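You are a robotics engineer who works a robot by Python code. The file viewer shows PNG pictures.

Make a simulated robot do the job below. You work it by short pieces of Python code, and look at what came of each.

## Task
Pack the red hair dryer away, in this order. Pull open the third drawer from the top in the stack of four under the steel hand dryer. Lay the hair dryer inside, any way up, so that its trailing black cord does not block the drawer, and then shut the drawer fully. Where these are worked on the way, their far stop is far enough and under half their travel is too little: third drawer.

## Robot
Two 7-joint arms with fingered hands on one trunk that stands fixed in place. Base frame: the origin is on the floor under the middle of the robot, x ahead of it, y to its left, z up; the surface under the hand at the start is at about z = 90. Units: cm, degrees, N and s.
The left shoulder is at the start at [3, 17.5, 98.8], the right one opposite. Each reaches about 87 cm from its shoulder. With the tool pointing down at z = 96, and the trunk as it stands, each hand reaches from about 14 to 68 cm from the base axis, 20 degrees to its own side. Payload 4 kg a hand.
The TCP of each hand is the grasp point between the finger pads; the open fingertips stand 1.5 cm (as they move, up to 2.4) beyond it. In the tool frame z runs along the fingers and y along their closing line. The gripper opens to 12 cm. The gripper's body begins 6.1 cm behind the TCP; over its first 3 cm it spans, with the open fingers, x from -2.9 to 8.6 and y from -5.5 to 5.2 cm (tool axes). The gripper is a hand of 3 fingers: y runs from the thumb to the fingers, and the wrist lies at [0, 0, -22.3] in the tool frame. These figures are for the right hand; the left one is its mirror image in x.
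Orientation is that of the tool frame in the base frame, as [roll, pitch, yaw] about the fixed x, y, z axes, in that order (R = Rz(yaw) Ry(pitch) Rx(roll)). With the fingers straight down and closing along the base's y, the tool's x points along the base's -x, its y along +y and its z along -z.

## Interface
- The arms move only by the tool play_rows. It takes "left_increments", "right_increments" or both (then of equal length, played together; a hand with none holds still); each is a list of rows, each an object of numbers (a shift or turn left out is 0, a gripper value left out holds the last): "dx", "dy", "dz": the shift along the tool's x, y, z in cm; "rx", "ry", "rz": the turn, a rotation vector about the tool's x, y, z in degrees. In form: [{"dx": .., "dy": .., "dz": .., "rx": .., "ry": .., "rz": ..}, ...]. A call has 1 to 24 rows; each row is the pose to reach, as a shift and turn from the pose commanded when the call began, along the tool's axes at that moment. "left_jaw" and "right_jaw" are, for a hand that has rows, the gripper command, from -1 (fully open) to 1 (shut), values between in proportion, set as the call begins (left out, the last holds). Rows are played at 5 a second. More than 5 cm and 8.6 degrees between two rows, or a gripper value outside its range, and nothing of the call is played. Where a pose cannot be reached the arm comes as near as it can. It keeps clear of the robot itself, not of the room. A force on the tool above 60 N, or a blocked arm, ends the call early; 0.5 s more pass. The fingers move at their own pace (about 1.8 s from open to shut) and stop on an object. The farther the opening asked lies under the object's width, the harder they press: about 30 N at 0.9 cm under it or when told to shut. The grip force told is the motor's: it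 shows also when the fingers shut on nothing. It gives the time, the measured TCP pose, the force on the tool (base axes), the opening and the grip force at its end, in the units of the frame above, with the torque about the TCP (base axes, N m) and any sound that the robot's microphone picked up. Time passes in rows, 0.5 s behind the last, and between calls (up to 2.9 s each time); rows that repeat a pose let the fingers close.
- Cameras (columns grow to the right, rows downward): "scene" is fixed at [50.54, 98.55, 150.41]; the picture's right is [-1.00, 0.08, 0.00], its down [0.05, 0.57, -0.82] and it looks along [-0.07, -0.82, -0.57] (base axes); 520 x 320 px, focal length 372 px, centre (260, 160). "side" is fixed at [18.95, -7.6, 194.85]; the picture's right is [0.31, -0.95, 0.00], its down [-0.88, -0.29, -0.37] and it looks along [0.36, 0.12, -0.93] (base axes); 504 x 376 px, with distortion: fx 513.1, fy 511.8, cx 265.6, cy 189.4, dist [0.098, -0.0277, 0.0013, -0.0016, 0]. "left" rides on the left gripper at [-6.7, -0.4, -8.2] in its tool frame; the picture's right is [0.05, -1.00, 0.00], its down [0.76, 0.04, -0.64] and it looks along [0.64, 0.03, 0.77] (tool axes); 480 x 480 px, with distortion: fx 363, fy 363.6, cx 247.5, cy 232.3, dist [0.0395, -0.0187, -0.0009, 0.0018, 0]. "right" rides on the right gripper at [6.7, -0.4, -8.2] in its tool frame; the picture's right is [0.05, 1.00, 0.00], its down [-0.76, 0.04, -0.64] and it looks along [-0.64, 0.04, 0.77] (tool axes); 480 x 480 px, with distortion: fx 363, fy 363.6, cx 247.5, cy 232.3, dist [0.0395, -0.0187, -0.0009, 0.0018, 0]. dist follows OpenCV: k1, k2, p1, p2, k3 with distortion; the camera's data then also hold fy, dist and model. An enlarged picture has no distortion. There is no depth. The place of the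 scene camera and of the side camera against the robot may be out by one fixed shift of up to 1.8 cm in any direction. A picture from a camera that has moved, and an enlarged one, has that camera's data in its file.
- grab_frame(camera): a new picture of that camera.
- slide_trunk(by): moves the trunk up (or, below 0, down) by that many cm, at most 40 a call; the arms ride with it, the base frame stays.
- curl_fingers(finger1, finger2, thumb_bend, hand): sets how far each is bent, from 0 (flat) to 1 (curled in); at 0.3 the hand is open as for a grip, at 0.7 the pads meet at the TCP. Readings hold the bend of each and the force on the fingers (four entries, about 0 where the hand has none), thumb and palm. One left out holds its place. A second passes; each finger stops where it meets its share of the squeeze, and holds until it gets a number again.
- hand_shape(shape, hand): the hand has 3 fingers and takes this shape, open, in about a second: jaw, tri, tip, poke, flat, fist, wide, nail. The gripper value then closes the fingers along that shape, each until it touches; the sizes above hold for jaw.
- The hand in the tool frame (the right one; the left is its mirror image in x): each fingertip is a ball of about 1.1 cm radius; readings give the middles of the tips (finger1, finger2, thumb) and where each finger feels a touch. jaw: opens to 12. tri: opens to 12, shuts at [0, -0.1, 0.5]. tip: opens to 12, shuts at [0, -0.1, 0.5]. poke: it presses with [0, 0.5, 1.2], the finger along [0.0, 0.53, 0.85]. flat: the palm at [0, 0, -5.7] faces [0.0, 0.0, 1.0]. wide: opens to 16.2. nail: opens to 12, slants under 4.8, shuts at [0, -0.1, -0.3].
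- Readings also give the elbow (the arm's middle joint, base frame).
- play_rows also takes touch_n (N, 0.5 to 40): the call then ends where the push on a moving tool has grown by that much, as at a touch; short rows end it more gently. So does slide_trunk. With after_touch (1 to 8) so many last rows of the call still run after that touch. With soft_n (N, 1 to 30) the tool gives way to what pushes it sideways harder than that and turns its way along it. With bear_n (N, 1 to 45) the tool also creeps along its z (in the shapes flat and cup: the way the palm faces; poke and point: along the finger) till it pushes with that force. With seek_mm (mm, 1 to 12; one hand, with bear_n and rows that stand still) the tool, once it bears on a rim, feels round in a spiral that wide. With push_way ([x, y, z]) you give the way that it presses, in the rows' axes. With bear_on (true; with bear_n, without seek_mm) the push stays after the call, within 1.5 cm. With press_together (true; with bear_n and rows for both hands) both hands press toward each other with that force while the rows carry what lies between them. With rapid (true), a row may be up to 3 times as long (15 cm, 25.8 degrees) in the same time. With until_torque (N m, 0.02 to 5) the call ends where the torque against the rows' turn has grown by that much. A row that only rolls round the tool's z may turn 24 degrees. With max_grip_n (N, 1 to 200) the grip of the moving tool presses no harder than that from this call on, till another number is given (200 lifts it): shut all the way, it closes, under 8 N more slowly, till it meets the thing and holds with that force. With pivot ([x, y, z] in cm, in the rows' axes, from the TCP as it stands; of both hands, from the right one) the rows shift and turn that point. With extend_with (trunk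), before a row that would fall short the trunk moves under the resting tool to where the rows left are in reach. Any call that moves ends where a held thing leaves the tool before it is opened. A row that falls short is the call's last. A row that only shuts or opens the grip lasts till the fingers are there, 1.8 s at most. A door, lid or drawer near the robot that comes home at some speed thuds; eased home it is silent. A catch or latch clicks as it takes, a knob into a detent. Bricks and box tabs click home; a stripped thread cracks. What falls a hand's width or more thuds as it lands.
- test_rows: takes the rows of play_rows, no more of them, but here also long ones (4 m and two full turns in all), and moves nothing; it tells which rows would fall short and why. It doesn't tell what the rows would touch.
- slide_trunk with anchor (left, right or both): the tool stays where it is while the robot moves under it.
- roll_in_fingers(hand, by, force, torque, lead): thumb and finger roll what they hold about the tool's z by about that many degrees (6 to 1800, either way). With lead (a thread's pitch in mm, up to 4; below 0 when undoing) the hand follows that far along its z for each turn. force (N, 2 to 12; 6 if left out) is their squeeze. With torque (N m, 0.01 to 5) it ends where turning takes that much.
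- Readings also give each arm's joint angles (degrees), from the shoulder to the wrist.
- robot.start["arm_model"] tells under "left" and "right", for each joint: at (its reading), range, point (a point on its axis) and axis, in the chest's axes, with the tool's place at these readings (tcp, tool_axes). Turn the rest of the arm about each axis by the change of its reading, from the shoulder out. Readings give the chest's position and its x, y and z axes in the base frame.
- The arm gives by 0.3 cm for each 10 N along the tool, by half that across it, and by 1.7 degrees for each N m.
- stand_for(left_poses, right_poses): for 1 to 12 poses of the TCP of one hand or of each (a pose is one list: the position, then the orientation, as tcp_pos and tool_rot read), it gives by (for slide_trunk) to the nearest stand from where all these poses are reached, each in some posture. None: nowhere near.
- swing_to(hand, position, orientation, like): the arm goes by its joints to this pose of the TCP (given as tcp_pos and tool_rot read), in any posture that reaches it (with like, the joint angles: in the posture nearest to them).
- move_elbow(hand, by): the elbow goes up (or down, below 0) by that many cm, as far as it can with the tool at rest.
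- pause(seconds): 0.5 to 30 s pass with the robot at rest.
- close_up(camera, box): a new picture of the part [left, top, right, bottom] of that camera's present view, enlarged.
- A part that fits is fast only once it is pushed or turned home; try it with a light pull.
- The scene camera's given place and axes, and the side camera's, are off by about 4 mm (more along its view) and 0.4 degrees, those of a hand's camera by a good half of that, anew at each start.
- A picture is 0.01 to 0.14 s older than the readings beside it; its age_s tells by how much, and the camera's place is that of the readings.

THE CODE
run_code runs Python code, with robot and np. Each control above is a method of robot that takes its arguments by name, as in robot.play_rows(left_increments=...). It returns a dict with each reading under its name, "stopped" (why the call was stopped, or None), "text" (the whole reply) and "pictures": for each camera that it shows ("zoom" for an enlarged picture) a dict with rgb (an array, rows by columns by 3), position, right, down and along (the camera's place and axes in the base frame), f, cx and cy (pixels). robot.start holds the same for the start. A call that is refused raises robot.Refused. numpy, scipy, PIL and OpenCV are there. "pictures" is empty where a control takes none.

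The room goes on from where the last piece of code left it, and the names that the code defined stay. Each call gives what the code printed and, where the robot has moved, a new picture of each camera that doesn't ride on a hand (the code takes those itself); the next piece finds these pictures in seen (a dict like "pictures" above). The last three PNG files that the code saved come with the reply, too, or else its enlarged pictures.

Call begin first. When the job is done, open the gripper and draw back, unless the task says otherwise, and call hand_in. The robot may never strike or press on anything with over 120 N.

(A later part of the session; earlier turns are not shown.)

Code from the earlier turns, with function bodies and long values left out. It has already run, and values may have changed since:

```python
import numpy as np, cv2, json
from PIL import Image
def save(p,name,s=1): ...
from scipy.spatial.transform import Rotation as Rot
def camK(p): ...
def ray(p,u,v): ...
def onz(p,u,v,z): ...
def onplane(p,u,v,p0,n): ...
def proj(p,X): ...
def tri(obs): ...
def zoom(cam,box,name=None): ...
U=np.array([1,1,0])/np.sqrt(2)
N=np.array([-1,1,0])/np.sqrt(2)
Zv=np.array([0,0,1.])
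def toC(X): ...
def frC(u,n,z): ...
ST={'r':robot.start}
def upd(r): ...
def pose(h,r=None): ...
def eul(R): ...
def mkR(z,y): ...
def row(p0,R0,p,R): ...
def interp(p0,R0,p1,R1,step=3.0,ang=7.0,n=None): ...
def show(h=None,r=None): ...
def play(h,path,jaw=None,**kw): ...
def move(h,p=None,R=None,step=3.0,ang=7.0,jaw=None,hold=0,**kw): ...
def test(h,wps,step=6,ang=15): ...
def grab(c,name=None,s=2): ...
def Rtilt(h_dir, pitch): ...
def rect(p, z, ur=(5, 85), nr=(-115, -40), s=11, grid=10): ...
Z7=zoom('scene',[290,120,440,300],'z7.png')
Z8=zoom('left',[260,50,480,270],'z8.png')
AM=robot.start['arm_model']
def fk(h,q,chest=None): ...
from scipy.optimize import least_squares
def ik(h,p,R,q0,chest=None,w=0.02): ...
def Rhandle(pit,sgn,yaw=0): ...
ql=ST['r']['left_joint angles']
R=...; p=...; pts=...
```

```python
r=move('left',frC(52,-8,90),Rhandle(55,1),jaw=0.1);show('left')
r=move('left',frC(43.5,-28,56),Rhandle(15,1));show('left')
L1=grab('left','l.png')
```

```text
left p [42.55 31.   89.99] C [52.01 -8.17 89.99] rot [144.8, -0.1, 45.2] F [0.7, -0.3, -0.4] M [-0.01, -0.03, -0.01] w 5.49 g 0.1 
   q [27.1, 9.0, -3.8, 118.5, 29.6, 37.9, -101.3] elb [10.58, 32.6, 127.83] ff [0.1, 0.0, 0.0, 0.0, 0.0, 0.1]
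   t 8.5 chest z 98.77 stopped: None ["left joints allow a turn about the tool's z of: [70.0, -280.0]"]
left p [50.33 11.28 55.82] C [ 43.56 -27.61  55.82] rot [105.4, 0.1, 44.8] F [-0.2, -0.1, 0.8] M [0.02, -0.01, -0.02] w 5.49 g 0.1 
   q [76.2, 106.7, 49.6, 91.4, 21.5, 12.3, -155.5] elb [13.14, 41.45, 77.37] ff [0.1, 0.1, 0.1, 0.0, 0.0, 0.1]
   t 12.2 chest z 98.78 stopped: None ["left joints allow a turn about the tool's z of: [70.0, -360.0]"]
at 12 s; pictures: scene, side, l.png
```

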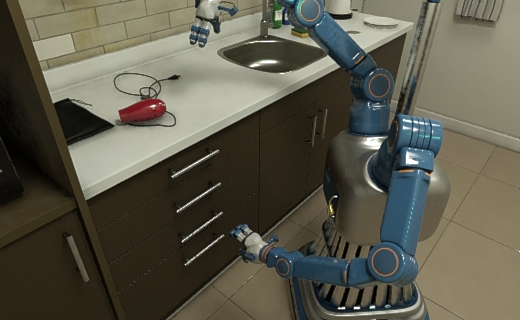

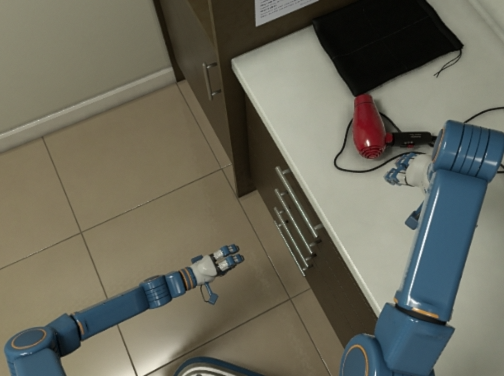

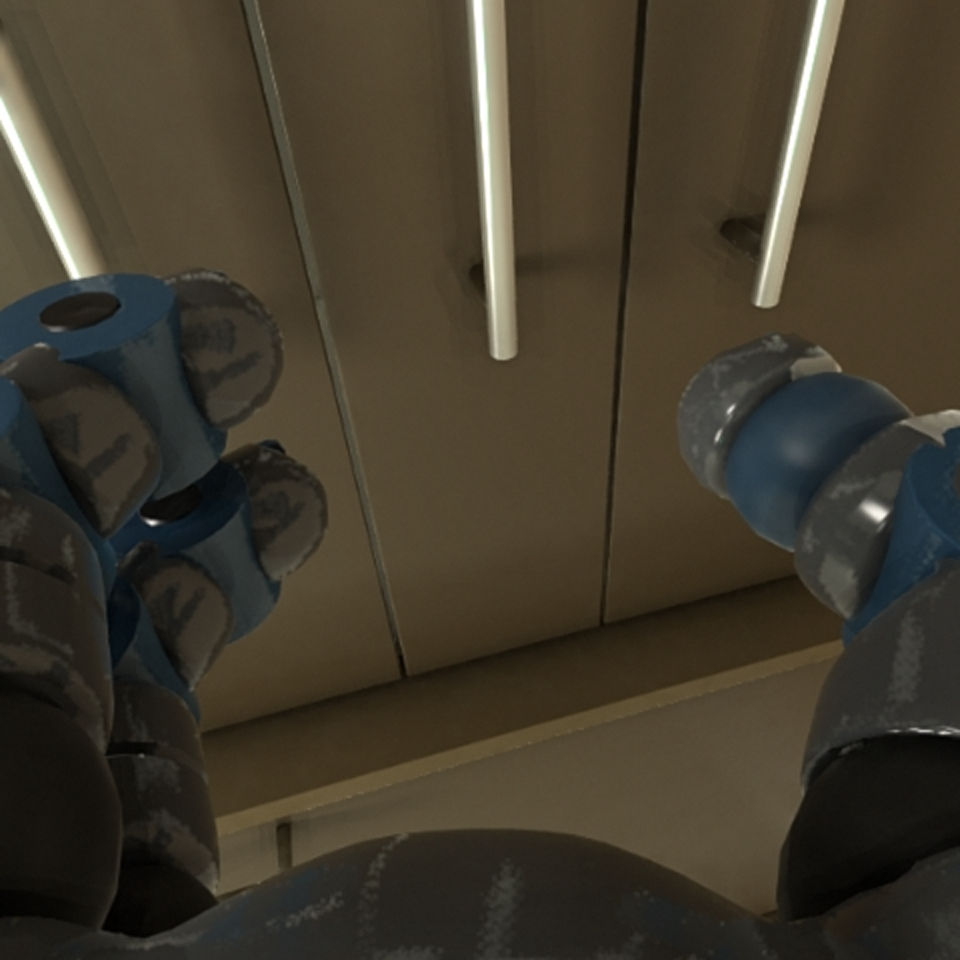

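```python
r=upd(robot.slide_trunk(by=-4));show('left')
Rh=Rhandle(15,1)
test('left',[(frC(43.5,-38,52),Rh),(frC(43.5,-45.4,51.7),Rh),(frC(43.5,-30,51.7),Rh),(frC(43.5,-16,51.7),Rh),(frC(43.5,-8,53),Rh)])
r=move('left',frC(41,-37,51),Rh,jaw=0.3,hold=1);show('left')
L2=grab('left','l.png')
print(r['left_fingertips'])
```

```text
left p [50.32 11.31 51.74] C [ 43.58 -27.58  51.74] rot [105.3, 0.0, 44.8] F [-1.1, -0.3, 0.0] M [0.02, -0.01, -0.02] w 5.49 g 0.0 
   q [76.8, 107.4, 50.4, 91.2, 16.2, 12.0, -151.0] elb [12.65, 41.03, 73.19] ff [0.0, 0.1, 0.0, 0.0, 0.1, 0.0]
   t 13.3 chest z 94.69 stopped: None []
every row is in reach
left fingertips at the last pose, as now bent (base frame): [[36.4, 23.0, 56.6], [38.5, 25.1, 56.6], [35.9, 25.5, 49.2]]
left p [55.13  2.79 51.12] C [ 40.96 -37.01  51.12] rot [104.8, 0.2, 44.9] F [0.1, 0.2, -1.2] M [-0.02, 0.02, -0.03] w 4.17 g 0.1 
   q [65.5, 118.0, 56.7, 82.1, 14.1, 6.5, -151.0] elb [17.61, 34.51, 70.57] ff [0.0, 0.0, 0.0, 0.1, 0.0, 0.0]
   t 14.7 chest z 94.68 stopped: None ["left joints allow a turn about the tool's z of: [30.0, -360.0]"]
[[-1.49, 2.99, 0.39], [1.48, 3.12, 0.37], [0.06, -3.17, 0.33]]
at 15 s; pictures: scene, side, l.png
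```

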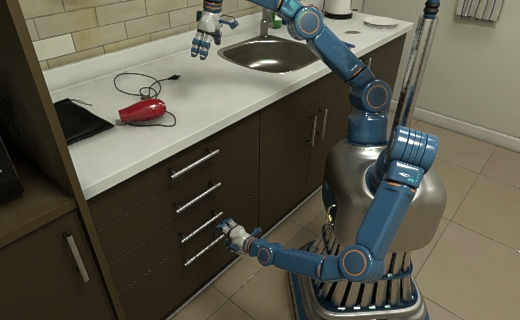

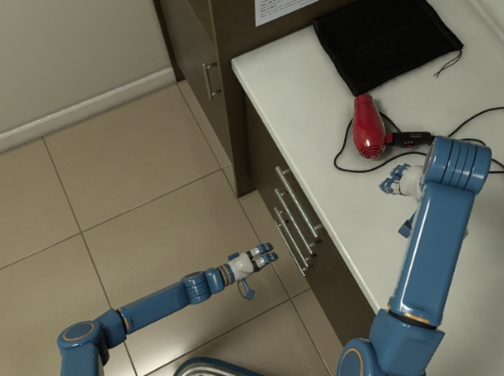

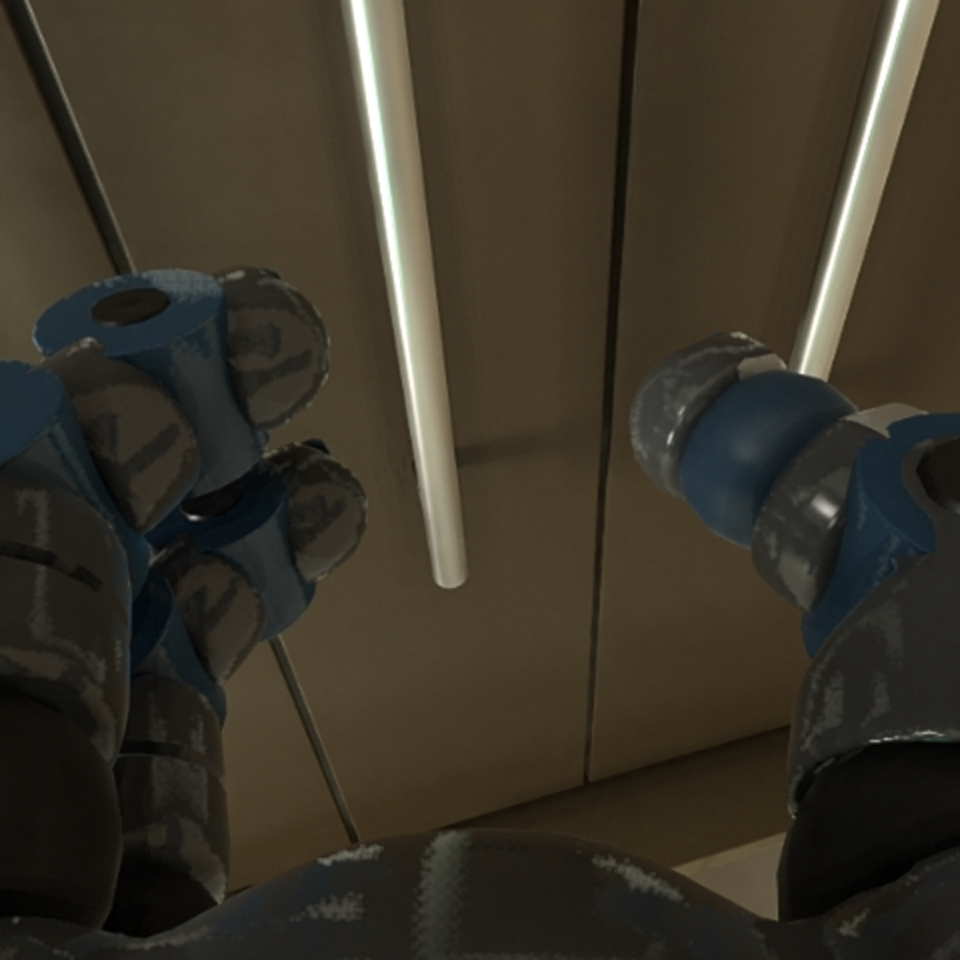

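```python
X,e=tri([(L1,504/2,352/2),(L2,451/2,578/2)]);print('bar end',toC(X),e)
Xc,e=tri([(L1,603/2,626/2),(L2,586/2,784/2)]);print('corner 3/4',toC(Xc),e)
# bar line from planes
def plane(p,a,b):
    o,r1=ray(p,*a);_,r2=ray(p,*b);n=np.cross(r1,r2);n/=np.linalg.norm(n);return n,n@o
def line2(p1,p2,us):
    out=[]
    for u in us:
        out.append(toC(np.linalg.solve(np.array([p1[0],p2[0],U]),[p1[1],p2[1],u])))
    return np.array(out)
print(line2(plane(L1,(486/2,0),(503/2,340/2)),plane(L2,(373/2,0),(449/2,560/2)),[40,44,50]))
print('seam34',line2(plane(L1,(643/2,0),(603/2,620/2)),plane(L2,(631/2,0),(586/2,780/2)),[40,44,70]))
print('seam23',line2(plane(L1,(250/2,0),(405/2,675/2)),plane(L2,(10/2,0),(355/2,838/2)),[40,44,70]))
o,rr=ray(L2,451/2,575/2);print('dia',np.linalg.norm(X-o)*np.arccos(ray(L2,434/2,575/2)[1]@ray(L2,468/2,575/2)[1]))
```

```text
bar end [ 53.23 -45.89  51.04] [0.11, 0.11]
corner 3/4 [ 80.22 -50.21  43.65] [0.06, 0.06]
[[ 40.   -47.28  50.8 ]
 [ 44.   -47.37  50.78]
 [ 50.   -47.5   50.75]]
seam34 [[ 40.   -56.18  41.1 ]
 [ 44.   -56.25  41.06]
 [ 70.   -56.67  40.82]]
seam23 [[ 40.   -50.11  58.37]
 [ 44.   -50.21  58.36]
 [ 70.   -50.81  58.35]]
dia 1.1722839933358349
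at 15 s; pictures: none, as the robot has not moved
```

```python
r=move('left',frC(43.4,-42,51.6),Rh,step=2);
r=move('left',frC(43.4,-46.3,50.95),Rh,step=0.6,touch_n=4);show('left')
L3=grab('left','l.png')
```

```text
left p [63.49 -2.29 51.12] C [ 43.27 -46.51  51.12] rot [105.2, -0.1, 44.7] F [0.3, 0.9, 0.4] M [0.02, -0.02, 0.0] w 4.25 g 0.1 
   q [42.5, 118.2, 59.8, 58.8, 32.4, 13.2, -157.4] elb [26.39, 27.4, 72.94] ff [0.0, 0.1, 0.0, 0.1, 0.1, 0.0]
   t 18.0 chest z 94.7 stopped: None ["left joints allow a turn about the tool's z of: [10.0, -350.0]"]
at 18 s; pictures: scene, side, l.png
```

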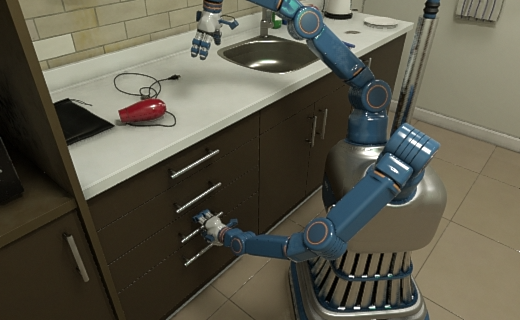

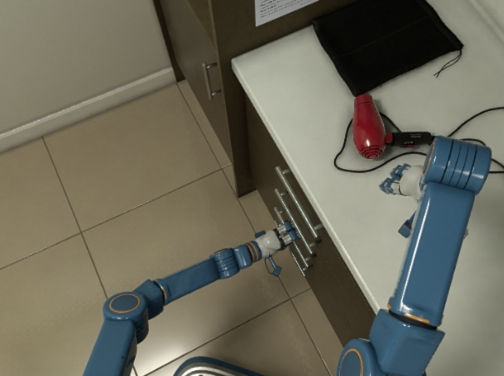

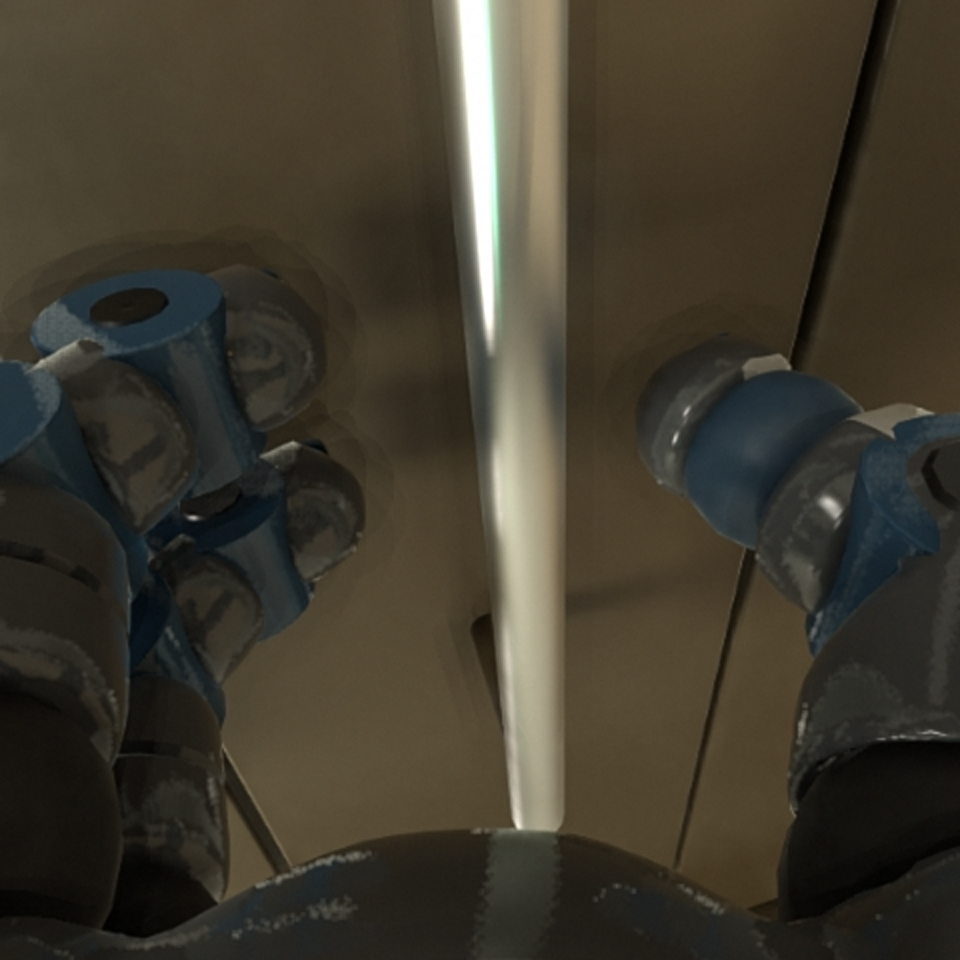

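```python
r=move('left',frC(43.35,-46.5,50.95),Rh,jaw=1,hold=6);show('left');print(r['left_fingertips'])
p,R=pose('left')
r=move('left',p+5*N,R,step=0.6,hold=2,soft_n=6);show('left');print(r['left_fingertips'])
L3=grab('left','l.png',1)
```

```text
left p [63.59 -2.17 50.92] C [ 43.43 -46.5   50.92] rot [104.9, 0.3, 45.3] F [0.5, 0.0, -1.2] M [-0.04, 0.01, 0.02] w 0.44 g 0.1 
   q [42.4, 118.4, 59.6, 58.3, 34.6, 13.8, -159.0] elb [25.99, 27.5, 72.51] ff [0.0, 0.0, 0.0, 0.1, 0.8, 0.1]
   t 19.9 chest z 94.75 stopped: None ["left joints allow a turn about the tool's z of: [10.0, -350.0]"]
[[-1.5, 1.23, 0.8], [1.51, 1.23, 0.79], [-0.01, -1.67, 0.4]]
left p [60.24  1.19 50.81] C [ 43.44 -41.75  50.81] rot [104.8, 0.3, 45.2] F [-0.8, -1.4, -1.8] M [-0.05, -0.06, 0.03] w 0.44 g 30.1 
   q [53.2, 116.8, 57.3, 69.4, 32.2, 11.6, -161.1] elb [22.53, 31.66, 71.84] ff [3.8, 3.6, 0.0, 0.0, 11.1, 0.0]
   t 22.2 chest z 94.75 stopped: None ["left joints allow a turn about the tool's z of: [20.0, -360.0]"]
[[-1.54, 0.07, 0.29], [1.59, 0.11, 0.17], [0.07, -0.93, -0.02]]
at 22 s; pictures: scene, side, l.png
```

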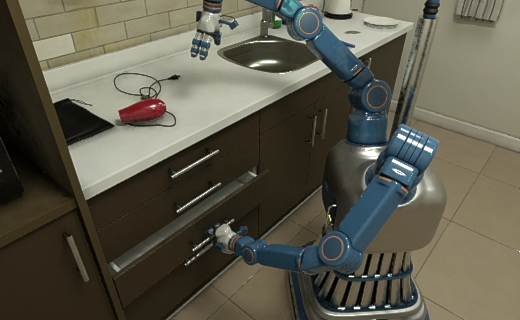

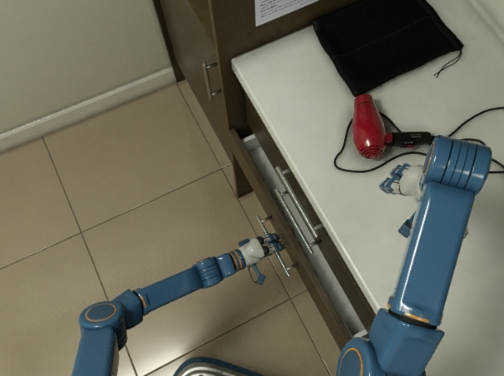

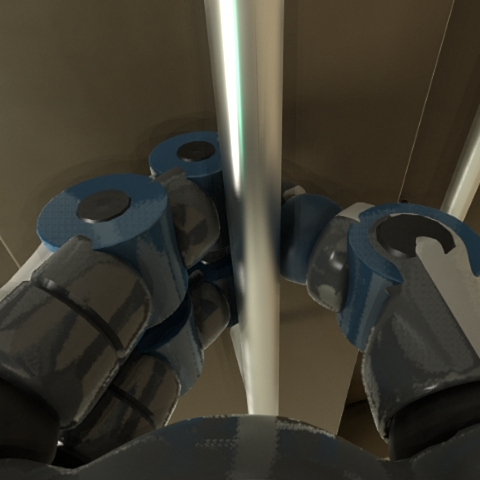

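```python
p,R=pose('left')
test('left',[(p+d*N,R) for d in (5,10,15,20,25)])
r=move('left',p+17*N,R,step=0.8,hold=1,soft_n=6,touch_n=15);show('left')
```

```text
every row is in reach
left fingertips at the last pose, as now bent (base frame): [[41.5, 17.8, 50.9], [43.7, 20.1, 50.9], [42.3, 19.2, 50.0]]
left p [48.13 13.36 50.7 ] C [ 43.48 -24.59  50.7 ] rot [104.7, 0.5, 45.3] F [0.0, -3.1, -2.2] M [-0.09, -0.05, 0.02] w 0.44 g 29.9 
   q [79.4, 105.1, 46.5, 91.6, 26.4, 16.3, -160.9] elb [11.17, 42.13, 73.91] ff [3.3, 2.2, 0.0, 0.0, 11.4, 0.1]
   t 29.5 chest z 94.75 stopped: None ["left joints allow a turn about the tool's z of: [70.0, -360.0]"]
at 30 s; pictures: scene, side
```

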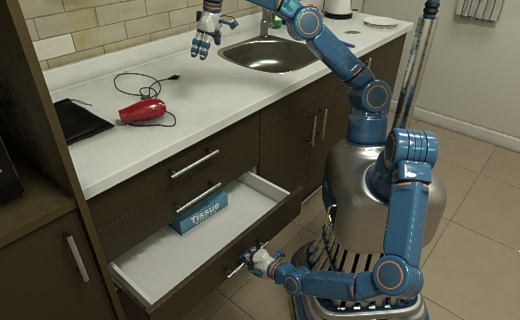

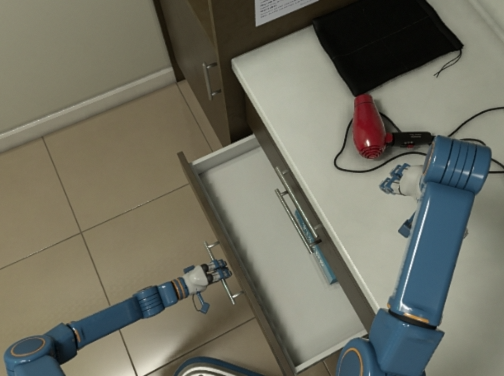

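```python
Z9=zoom('scene',[240,160,360,250],'z9.png')
Z10=zoom('side',[170,256,330,376],'z10.png')
Z11=zoom('scene',[100,160,310,320],'z11.png')
```

```text
at 30 s; pictures: z9.png, z10.png, z11.png
```

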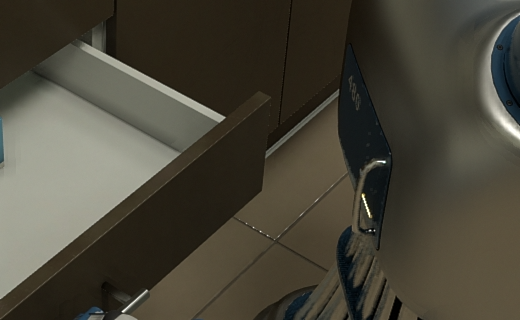

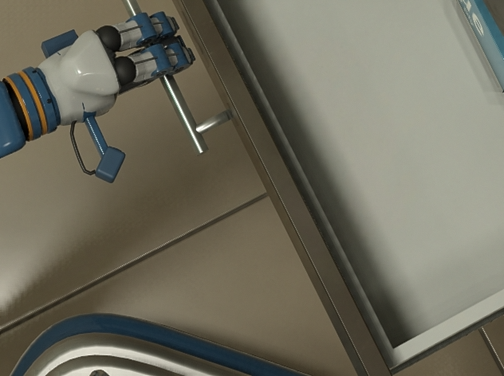

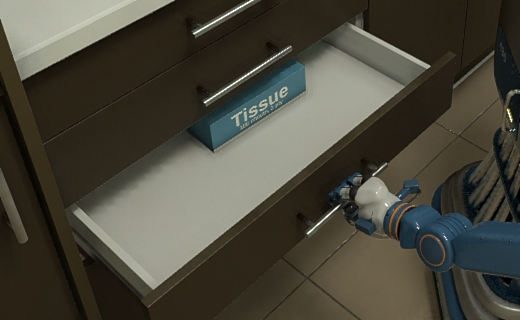

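```python
X=onz(Z9,271,97,59.6);print('corner',X,toC(X))
X=onplane(Z9,271,97,frC(0,-48.8+22,0),N);print('corner',X,toC(X))
print('inner top right front',toC(tri([(Z9,219,122),(Z10,395,347)])[0]))
print('inner bottom right front',toC(onz(Z10,400,345,48)))
print('tissue bottom right',[toC(tri([(Z11,306,91),(seen['side'],331,285)])[0])])
for z in (47,48,49):
    print(z,'tissue',toC(onz(Z11,306,91,z)),toC(onz(Z11,214,152,z)),'floor/right wall',toC(onz(Z9,180,153,z)),toC(onz(Z9,35,72,z)))
print('wall top',toC(onz(Z9,219,122,56)),toC(onz(Z9,75,44,56)),toC(onz(Z11,153,287,56)),toC(onz(Z11,75,208,56)))
```

```text
corner [ 24.8  -11.76  59.6 ] [  9.22 -25.85  59.6 ]
corner [ 24.39 -13.51  58.16] [  7.69 -26.8   58.16]
inner top right front [ 11.71 -29.78  55.35]
inner bottom right front [ 11.4  -30.07  48.  ]
tissue bottom right [array([ 26.41, -49.49,  48.08])]
47 tissue [ 25.81 -50.97  47.  ] [ 49.25 -52.2   47.  ] floor/right wall [ 11.35 -36.31  47.  ] [ 11.11 -59.87  47.  ]
48 tissue [ 26.58 -50.15  48.  ] [ 49.79 -51.36  48.  ] floor/right wall [ 12.26 -35.63  48.  ] [ 12.02 -58.96  48.  ]
49 tissue [ 27.35 -49.33  49.  ] [ 50.33 -50.53  49.  ] floor/right wall [ 13.17 -34.95  49.  ] [ 12.93 -58.05  49.  ]
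wall top [ 12.72 -30.08  56.  ] [ 12.28 -51.78  56.  ] [ 76.78 -31.03  56.  ] [ 76.2  -52.14  56.  ]
at 30 s; pictures: none, as the robot has not moved
```

```python
p,R=pose('left')
r=move('left',p+6.3*N,R,step=0.4,hold=1,soft_n=6,touch_n=7);show('left')
Z9=zoom('scene',[260,170,380,260],'z9.png')
X=onz(Z9,271,97,59.6)
```

```text
left p [43.7  17.84 50.64] C [ 43.52 -18.29  50.64] rot [104.6, 0.5, 45.3] F [-1.2, -1.8, -2.7] M [-0.09, -0.09, 0.01] w 0.43 g 30.1 
   q [86.3, 99.9, 42.9, 95.2, 24.4, 21.7, -160.0] elb [7.69, 44.59, 76.11] ff [2.9, 1.8, 0.1, 0.0, 11.4, 0.0]
   t 33.1 chest z 94.75 stopped: None ["left joints allow a turn about the tool's z of: [70.0, -360.0]"]
at 33 s; pictures: scene, side, z9.png
```

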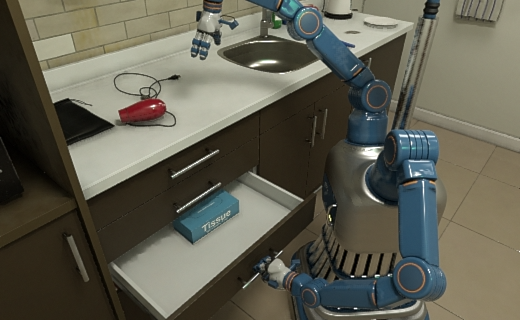

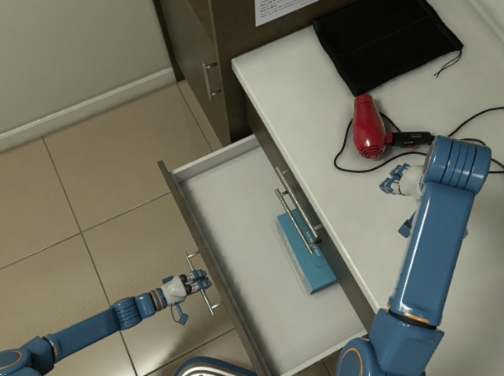

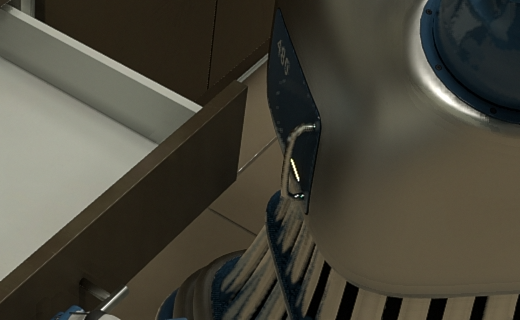

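```python
p,R=pose('left')
r=move('left',p+[0,0,0.2],R,jaw=0.35,hold=5);show('left')
r=upd(robot.slide_trunk(by=12,anchor='left'));show()
Z9=zoom('scene',[260,170,380,260],'z9.png')
```

```text
left p [43.75 17.76 51.02] C [ 43.49 -18.38  51.02] rot [104.9, 0.2, 45.3] F [-1.1, 0.6, -0.4] M [0.0, 0.03, 0.02] w 4.01 g 0.0 
   q [86.2, 99.3, 43.0, 95.7, 24.5, 21.4, -159.8] elb [7.77, 44.89, 76.55] ff [0.6, 0.1, 0.1, 0.0, 0.0, 0.0]
   t 34.5 chest z 94.75 stopped: None ["left joints allow a turn about the tool's z of: [70.0, -360.0]"]
left p [43.61 17.99 51.03] C [ 43.56 -18.12  51.03] rot [104.7, 0.2, 45.2] F [-0.6, -0.5, -0.3] M [-0.03, -0.02, 0.01] w 3.98 g 0.0 
   q [79.1, 114.9, 39.9, 63.4, 19.5, 38.5, -159.0] elb [10.68, 38.06, 81.86] ff [0.3, 0.1, 0.0, 0.1, 0.1, 0.1]
right p [ 57.89 -24.85 122.05] C [ 23.36 -58.51 122.05] rot [179.9, 9.9, 156.1] F [0.8, 0.4, 0.3] M [0.0, 0.02, 0.0] w 12.0 g 0.2 
   q [-7.8, 40.0, 0.9, 30.2, -26.1, 102.4, -66.7] elb [26.98, -22.32, 129.54] ff [0.0, 0.0, 0.0, 0.0, 0.0, 0.0]
   t 37.0 chest z 106.67 stopped: None []
at 37 s; pictures: scene, side, z9.png
```

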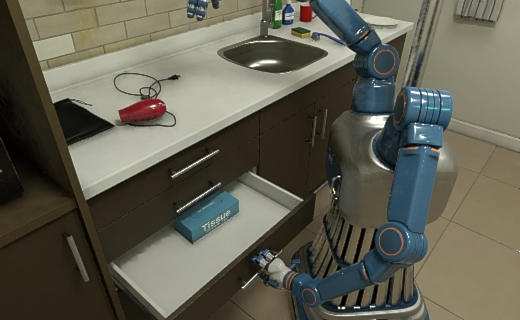

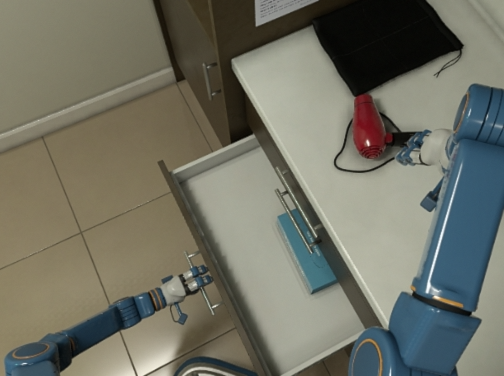

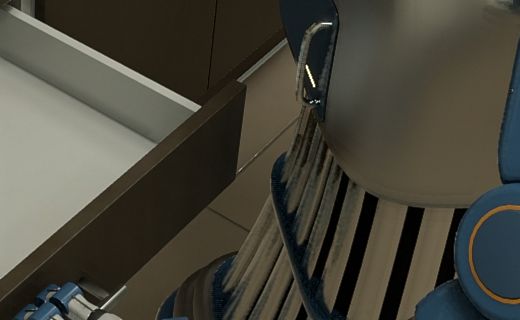

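```python
r=move('left',frC(43.5,-18.3,50.85),Rh,jaw=1,hold=9);show('left')
p,R=pose('left')
r=move('left',p+2.6*N,R,step=0.2,hold=1,soft_n=6,touch_n=5);show('left')
Z9=zoom('scene',[260,170,380,260],'z9.png')
```

```text
left p [43.87 17.86 50.75] C [ 43.65 -18.39  50.75] rot [104.9, -0.2, 44.5] F [1.1, 2.1, -6.7] M [-0.17, -0.27, -0.12] w 0.0 g 30.2 
   q [78.2, 115.3, 39.9, 62.1, 19.2, 39.2, -159.0] elb [11.0, 37.7, 81.58] ff [4.7, 15.5, 0.0, 0.0, 29.2, 0.1]
   t 40.3 chest z 106.82 stopped: None ["left joints allow a turn about the tool's z of: [20.0, -350.0]"]
left p [42.13 19.7  50.61] C [ 43.72 -15.86  50.61] rot [103.9, -0.1, 44.5] F [0.6, -1.0, -1.7] M [0.04, 0.02, -0.01] w 0.0 g 30.1 
   q [80.8, 114.3, 38.7, 61.6, 18.4, 42.9, -158.9] elb [9.67, 38.55, 81.87] ff [13.3, 15.4, 0.0, 0.0, 51.8, 0.1]
   t 43.3 chest z 106.83 stopped: None ["left joints allow a turn about the tool's z of: [20.0, -350.0]"]
at 43 s; pictures: scene, side, z9.png
```

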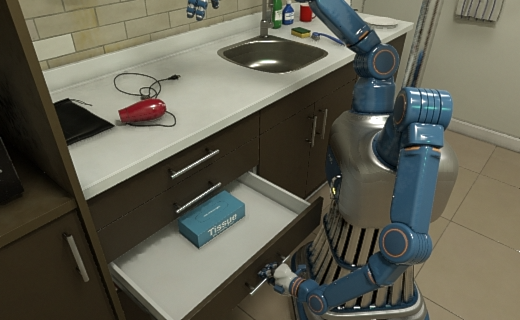

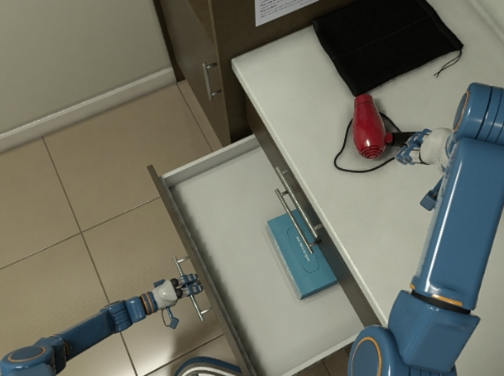

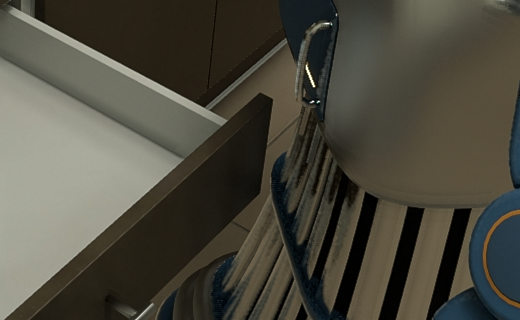

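```python
X=onz(Z9,272,100,58.9);print('corner',X,toC(X))
p,R=pose('left')
r=move('left',p-3.2*N,R,step=0.3,hold=1,soft_n=6,touch_n=12);show('left')
p,R=pose('left')
r=move('left',p+[0,0,0.1],R,jaw=0.1,hold=8);show('left')
Z9=zoom('scene',[260,170,380,260],'z9.png')
L3=grab('left','l.png',1)
```

```text
corner [18.16 -5.61 58.9 ] [  8.87 -16.8   58.9 ]
left p [44.26 17.35 50.65] C [ 43.56 -19.03  50.65] rot [103.9, -0.1, 44.6] F [-0.1, 2.2, -3.1] M [0.05, 0.05, 0.04] w 0.0 g 30.1 
   q [77.5, 116.5, 40.6, 60.2, 18.9, 40.6, -158.8] elb [11.62, 37.19, 81.14] ff [12.7, 14.8, 0.1, 0.1, 54.3, 0.0]
   t 45.9 chest z 106.83 stopped: None ["left joints allow a turn about the tool's z of: [10.0, -350.0]"]
left p [44.29 17.34 50.76] C [ 43.58 -19.06  50.76] rot [103.9, -0.1, 44.6] F [0.0, 0.3, 0.8] M [-0.01, -0.01, -0.02] w 5.34 g 0.1 
   q [77.4, 116.4, 40.6, 60.1, 18.9, 40.8, -158.6] elb [11.45, 37.39, 81.22] ff [0.0, 0.1, 0.0, 0.1, 0.0, 0.0]
   t 48.6 chest z 106.77 stopped: None ["left joints allow a turn about the tool's z of: [10.0, -350.0]"]
at 49 s; pictures: scene, side, z9.png, l.png
```

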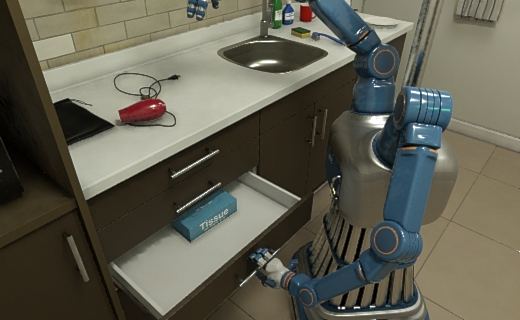

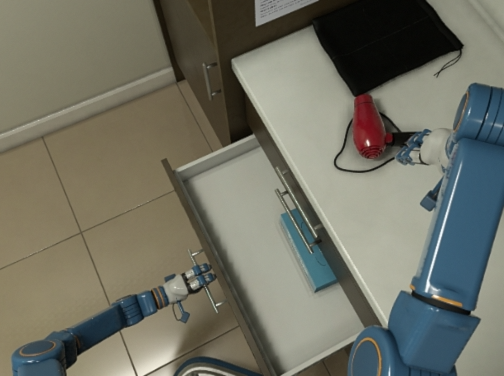

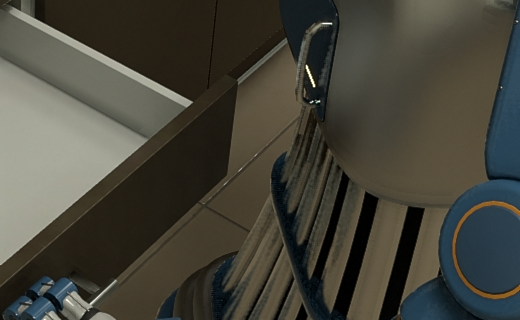

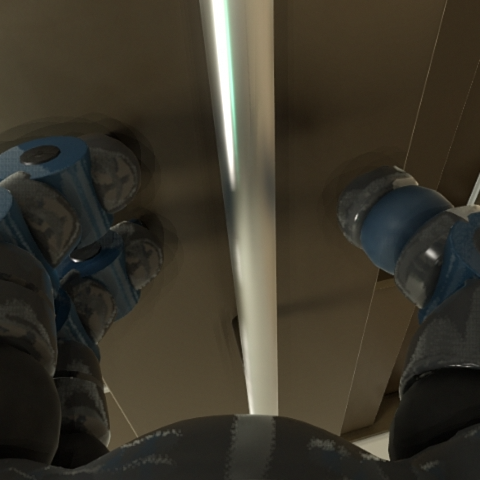

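```python
r=move('left',frC(43.5,-19.0,50.8),Rh,jaw=0.9,hold=9);show('left')
p,R=pose('left')
r=move('left',p+1.5*N,R,step=0.3,hold=1,soft_n=6,touch_n=10);show('left')
p,R=pose('left')
r=move('left',p+0.3*N,R,jaw=0.45,hold=5)
r=move('left',p+7*N+[0,0,1.5],R,step=1);show('left')
Z9=zoom('scene',[260,170,380,260],'z9.png')
```

```text
STOP stopped in row 10 (left hand): the held thing left the tool; the commanded pose is now the measured one
left p [44.27 17.43 50.62] C [ 43.63 -18.98  50.62] rot [104.8, 0.3, 44.9] F [-1.1, -0.1, -4.0] M [-0.02, -0.03, 0.05] w 0.8 g 12.2 
   q [77.9, 116.0, 40.5, 61.6, 19.1, 39.0, -158.6] elb [11.06, 37.69, 81.46] ff [0.0, 0.1, 0.1, 0.1, 2.7, 0.1]
   t 50.9 chest z 106.78 stopped: stopped in row 10 (left hand): the held thing left the tool; the commanded pose is now the measured one ["left joints allow a turn about the tool's z of: [20.0, -350.0]", 'stopped in row 10 (left hand): the held thing left the tool; the commanded pose is now the measured one']
left p [43.09 18.45 50.62] C [ 43.52 -17.42  50.62] rot [104.9, 0.2, 45.0] F [0.7, 0.0, -0.7] M [-0.01, 0.02, 0.01] w 0.56 g 0.0 
   q [79.8, 114.8, 39.7, 62.9, 18.7, 39.5, -158.7] elb [10.03, 38.53, 81.38] ff [0.5, 0.3, 0.0, 0.1, 0.8, 0.0]
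   t 52.6 chest z 106.77 stopped: None ["left joints allow a turn about the tool's z of: [20.0, -350.0]"]
left p [37.99 23.51 51.94] C [ 43.49 -10.24  51.94] rot [104.9, 0.2, 45.0] F [0.1, -0.5, -0.4] M [-0.01, 0.02, -0.03] w 3.39 g 0.0 
   q [87.7, 108.6, 36.3, 68.4, 16.9, 43.6, -158.6] elb [6.43, 41.62, 83.94] ff [0.1, 0.0, 0.0, 0.1, 0.0, 0.0]
   t 55.6 chest z 106.77 stopped: None ["left joints allow a turn about the tool's z of: [30.0, -350.0]"]
at 56 s; pictures: scene, side, z9.png
```

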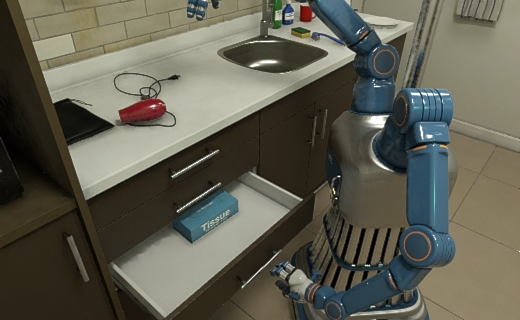

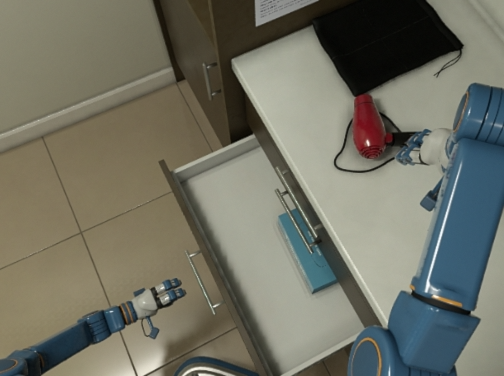

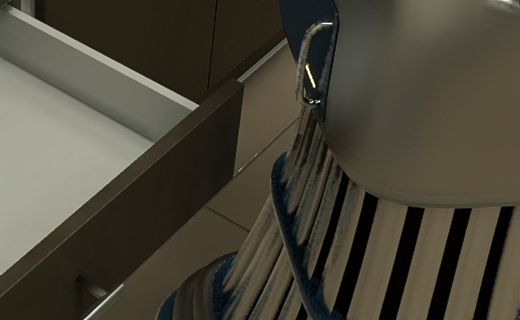

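```python
r=move('left',[30,40,70],Rhandle(25,1),step=3);show('left')
def Rtop(yaw,pitch):
    # right hand, camera on top
    a=np.radians(yaw);h=np.array([np.cos(a),np.sin(a),0]);b=np.radians(pitch)
    return mkR(h*np.cos(b)-Zv*np.sin(b),-np.cross(Zv,h))
p,R=pose('right')
path=[(p,R@Rot.from_euler('z',a,degrees=True).as_matrix()) for a in np.arange(15,151,15)]
r=play('right',path);show('right')
test('right',[([70,-19,112],Rtop(10,50))])
```

```text
left p [29.92 39.97 69.83] C [49.42  7.11 69.83] rot [115.0, 0.1, 45.0] F [0.0, 0.7, -0.4] M [-0.02, -0.01, 0.02] w 3.39 g 0.0 
   q [100.3, 67.6, 36.1, 97.4, 19.2, 45.3, -147.3] elb [-0.83, 50.6, 105.39] ff [0.0, 0.0, 0.0, 0.0, 0.0, 0.1]
   t 57.8 chest z 106.77 stopped: None ["left joints allow a turn about the tool's z of: [80.0, -350.0]"]
right p [ 57.8  -24.93 122.01] C [ 23.24 -58.5  122.01] rot [175.1, -8.7, 6.4] F [0.1, -0.1, 0.3] M [-0.02, 0.01, -0.01] w 12.0 g 0.0 
   q [-13.9, 39.9, -18.5, 31.5, -12.2, 100.2, 79.7] elb [26.84, -21.23, 129.99] ff [0.1, 0.0, 0.1, 0.1, 0.0, 0.0]
   t 60.2 chest z 106.77 stopped: None ["right joints allow a turn about the tool's z of: [100.0, -260.0]"]
every row is in reach
right fingertips at the last pose, as now bent (base frame): [[72.7, -25.5, 112.7], [70.4, -25.9, 110.7], [68.9, -11.8, 111.8]]
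at 60 s; pictures: scene, side
```

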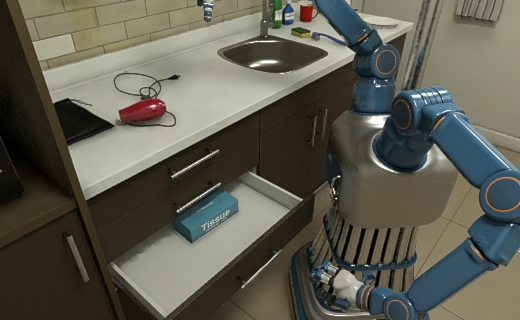

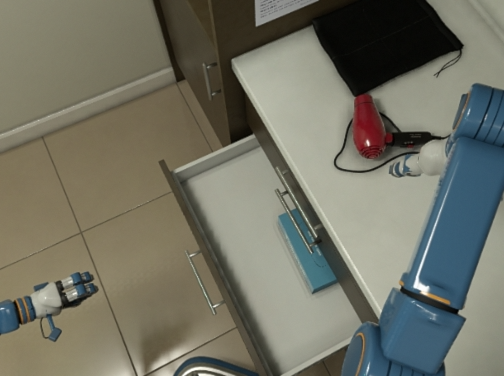

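```python
r=move('right',[70,-19,112],Rtop(10,40),hold=1);show('right')
R3=grab('right','r3.png')
r=move('right',[74,-15,106],Rtop(15,42),hold=1);show('right')
R4=grab('right','r4.png')
```

```text
right p [ 70.07 -18.93 112.39] C [ 36.16 -62.93 112.39] rot [179.9, -49.6, 9.9] F [0.0, -0.1, -0.3] M [-0.01, -0.03, 0.02] w 12.0 g 0.1 
   q [-10.5, 31.3, -11.4, 77.9, -6.1, 22.9, 78.9] elb [23.05, -23.8, 132.75] ff [0.0, 0.0, 0.0, 0.0, 0.0, 0.1]
   t 61.9 chest z 106.78 stopped: None ["right joints allow a turn about the tool's z of: [140.0, -290.0]"]
right p [ 73.95 -15.03 105.8 ] C [ 41.66 -62.92 105.8 ] rot [179.9, -48.4, 15.5] F [0.0, -0.3, 0.8] M [0.02, -0.01, 0.0] w 12.0 g 0.0 
   q [-6.3, 43.1, -5.6, 69.5, -4.0, 21.6, 73.0] elb [28.09, -23.13, 128.12] ff [0.0, 0.1, 0.1, 0.0, 0.1, 0.0]
   t 63.0 chest z 106.81 stopped: None ["right joints allow a turn about the tool's z of: [140.0, -280.0]"]
at 63 s; pictures: scene, side, r3.png, r4.png
```

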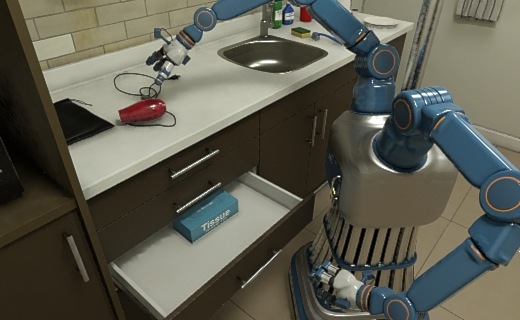

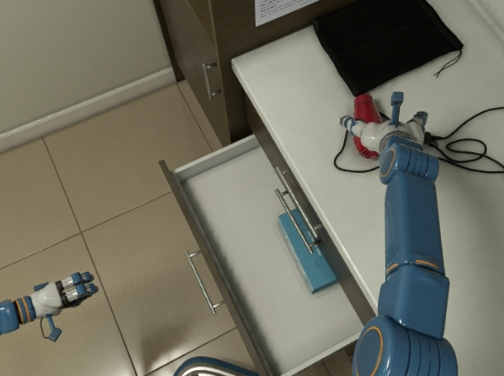

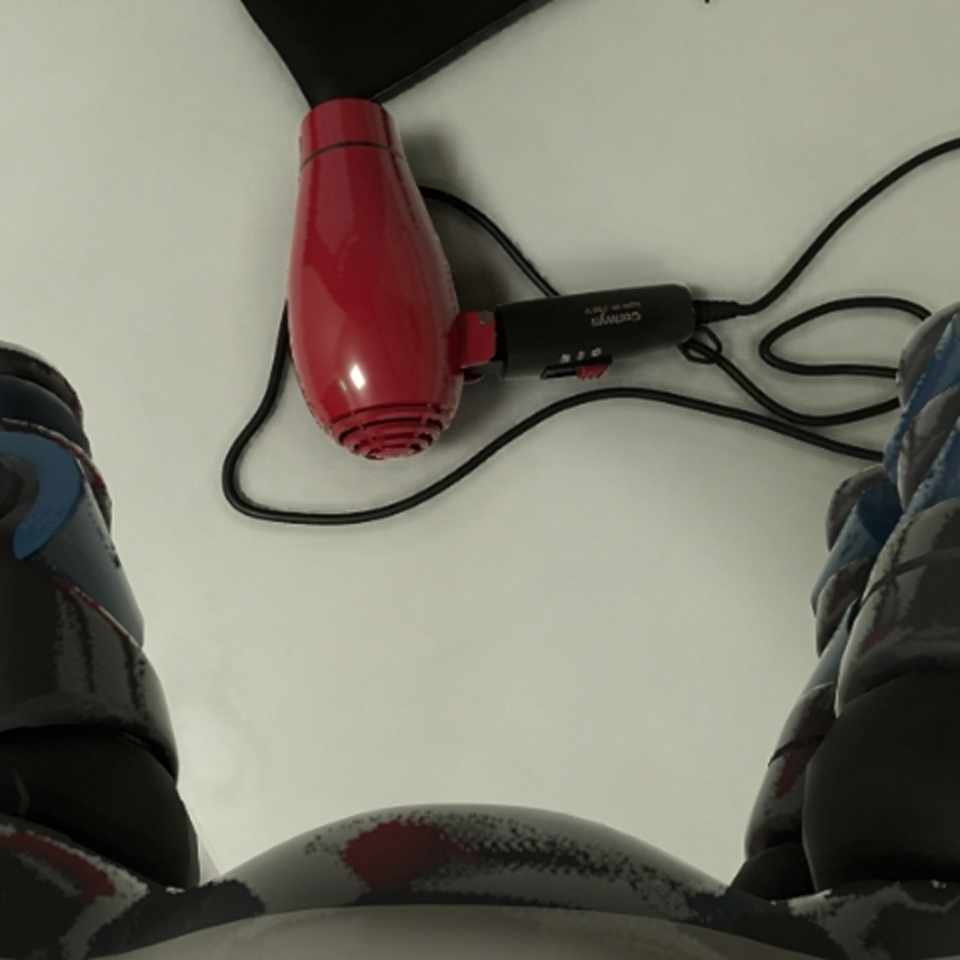

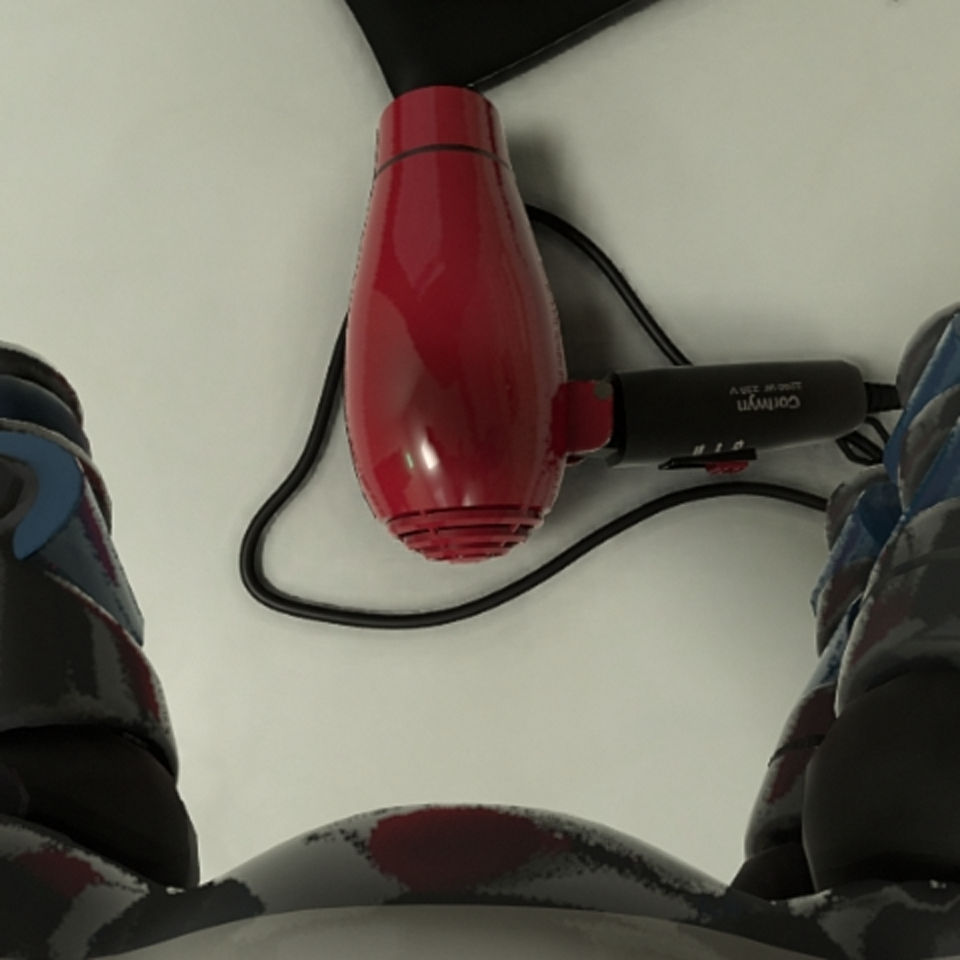

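```python
def t2(a,b): 
    X,e=tri([(R3,a[0]/2,a[1]/2),(R4,b[0]/2,b[1]/2)]);return X,e
print('hinge pin',t2((487,318),(603,390)))
print('text C',t2((637,318),(795,403)))
print('switch',t2((592,373),(727,467)))
print('cord apex',t2((228,480),(247,560)))
for v,l,rr in [(105,380,503),(170,374,512),(250,358,540),(320,347,560),(380,344,568),(450,352,563),(510,378,548)]:
    A=onz(R4,l/2,v/2,93.6);B=onz(R4,rr/2,v/2,93.6);print(v,(A+B)/2,round(np.linalg.norm(A-B),2))
print('hinge front/back',onz(R4,570/2,382/2,93.5),onz(R4,568/2,462/2,93.5))
print('handle',[onz(R4,u/2,v/2,92.3) for u,v in [(625,372),(622,463),(850,361),(850,432)]])
print('rear',onz(R4,465/2,562/2,93.4),'nozzle',onz(R4,440/2,86/2,95.5))
def rectB(p,z,xr=(66,94),yr=(-34,-2),s=28,grid=2):
    xs=np.arange(xr[1],xr[0],-1/s); ys=np.arange(yr[1],yr[0],-1/s)
    yy,xx=np.meshgrid(ys,xs); X=np.stack([xx,yy,np.full_like(xx,z)],-1)
    uv=proj(p,X.reshape(-1,3)).reshape(*xx.shape,2).astype(np.float32)
    dep=((X-p['position'])@p['along']); uv[dep<1]=-1
    im=cv2.remap(p['rgb'],uv[...,0],uv[...,1],cv2.INTER_CUBIC).copy()
    for y in np.arange(np.ceil(yr[0]/grid)*grid,yr[1],grid):
        c=int((yr[1]-y)*s); cv2.line(im,(c,0),(c,im.shape[0]),(0,160,255),1); cv2.putText(im,str(int(y)),(c+2,12),0,.45,(255,255,0),1)
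    for x in np.arange(np.ceil(xr[0]/grid)*grid,xr[1],grid):
        c=int((xr[1]-x)*s); cv2.line(im,(0,c),(im.shape[1],c),(0,160,255),1); cv2.putText(im,str(int(x)),(2,c-2),0,.45,(255,255,0),1)
    return im
Image.fromarray(rectB(R4,93.5)).save('a.png')
```

```text
hinge pin (array([ 78.66, -17.44,  95.  ]), [0.03, 0.03])
text C (array([ 80.43, -23.49,  93.98]), [0.03, 0.03])
switch (array([ 78.  , -22.21,  93.11]), [0.04, 0.04])
cord apex (array([70.46, -7.93, 91.05]), [0.07, 0.07])
105 [86.8  -9.71 93.6 ] 4.11
170 [ 84.62 -10.46  93.6 ] 4.56
250 [ 82.05 -11.51  93.6 ] 5.93
320 [ 79.85 -12.37  93.6 ] 6.86
380 [ 77.98 -13.05  93.6 ] 7.14
450 [ 75.85 -13.78  93.6 ] 6.64
510 [ 74.1  -14.52  93.6 ] 5.29
hinge front/back [ 79.07 -16.54  93.5 ] [ 76.56 -17.21  93.5 ]
handle [array([ 80.34, -18.31,  92.3 ]), array([ 77.3 , -19.07,  92.3 ]), array([ 83.08, -25.59,  92.3 ]), array([ 80.67, -26.16,  92.3 ])]
rear [ 72.59 -15.05  93.4 ] nozzle [86.16 -9.92 95.5 ]
at 63 s; pictures: a.png
```

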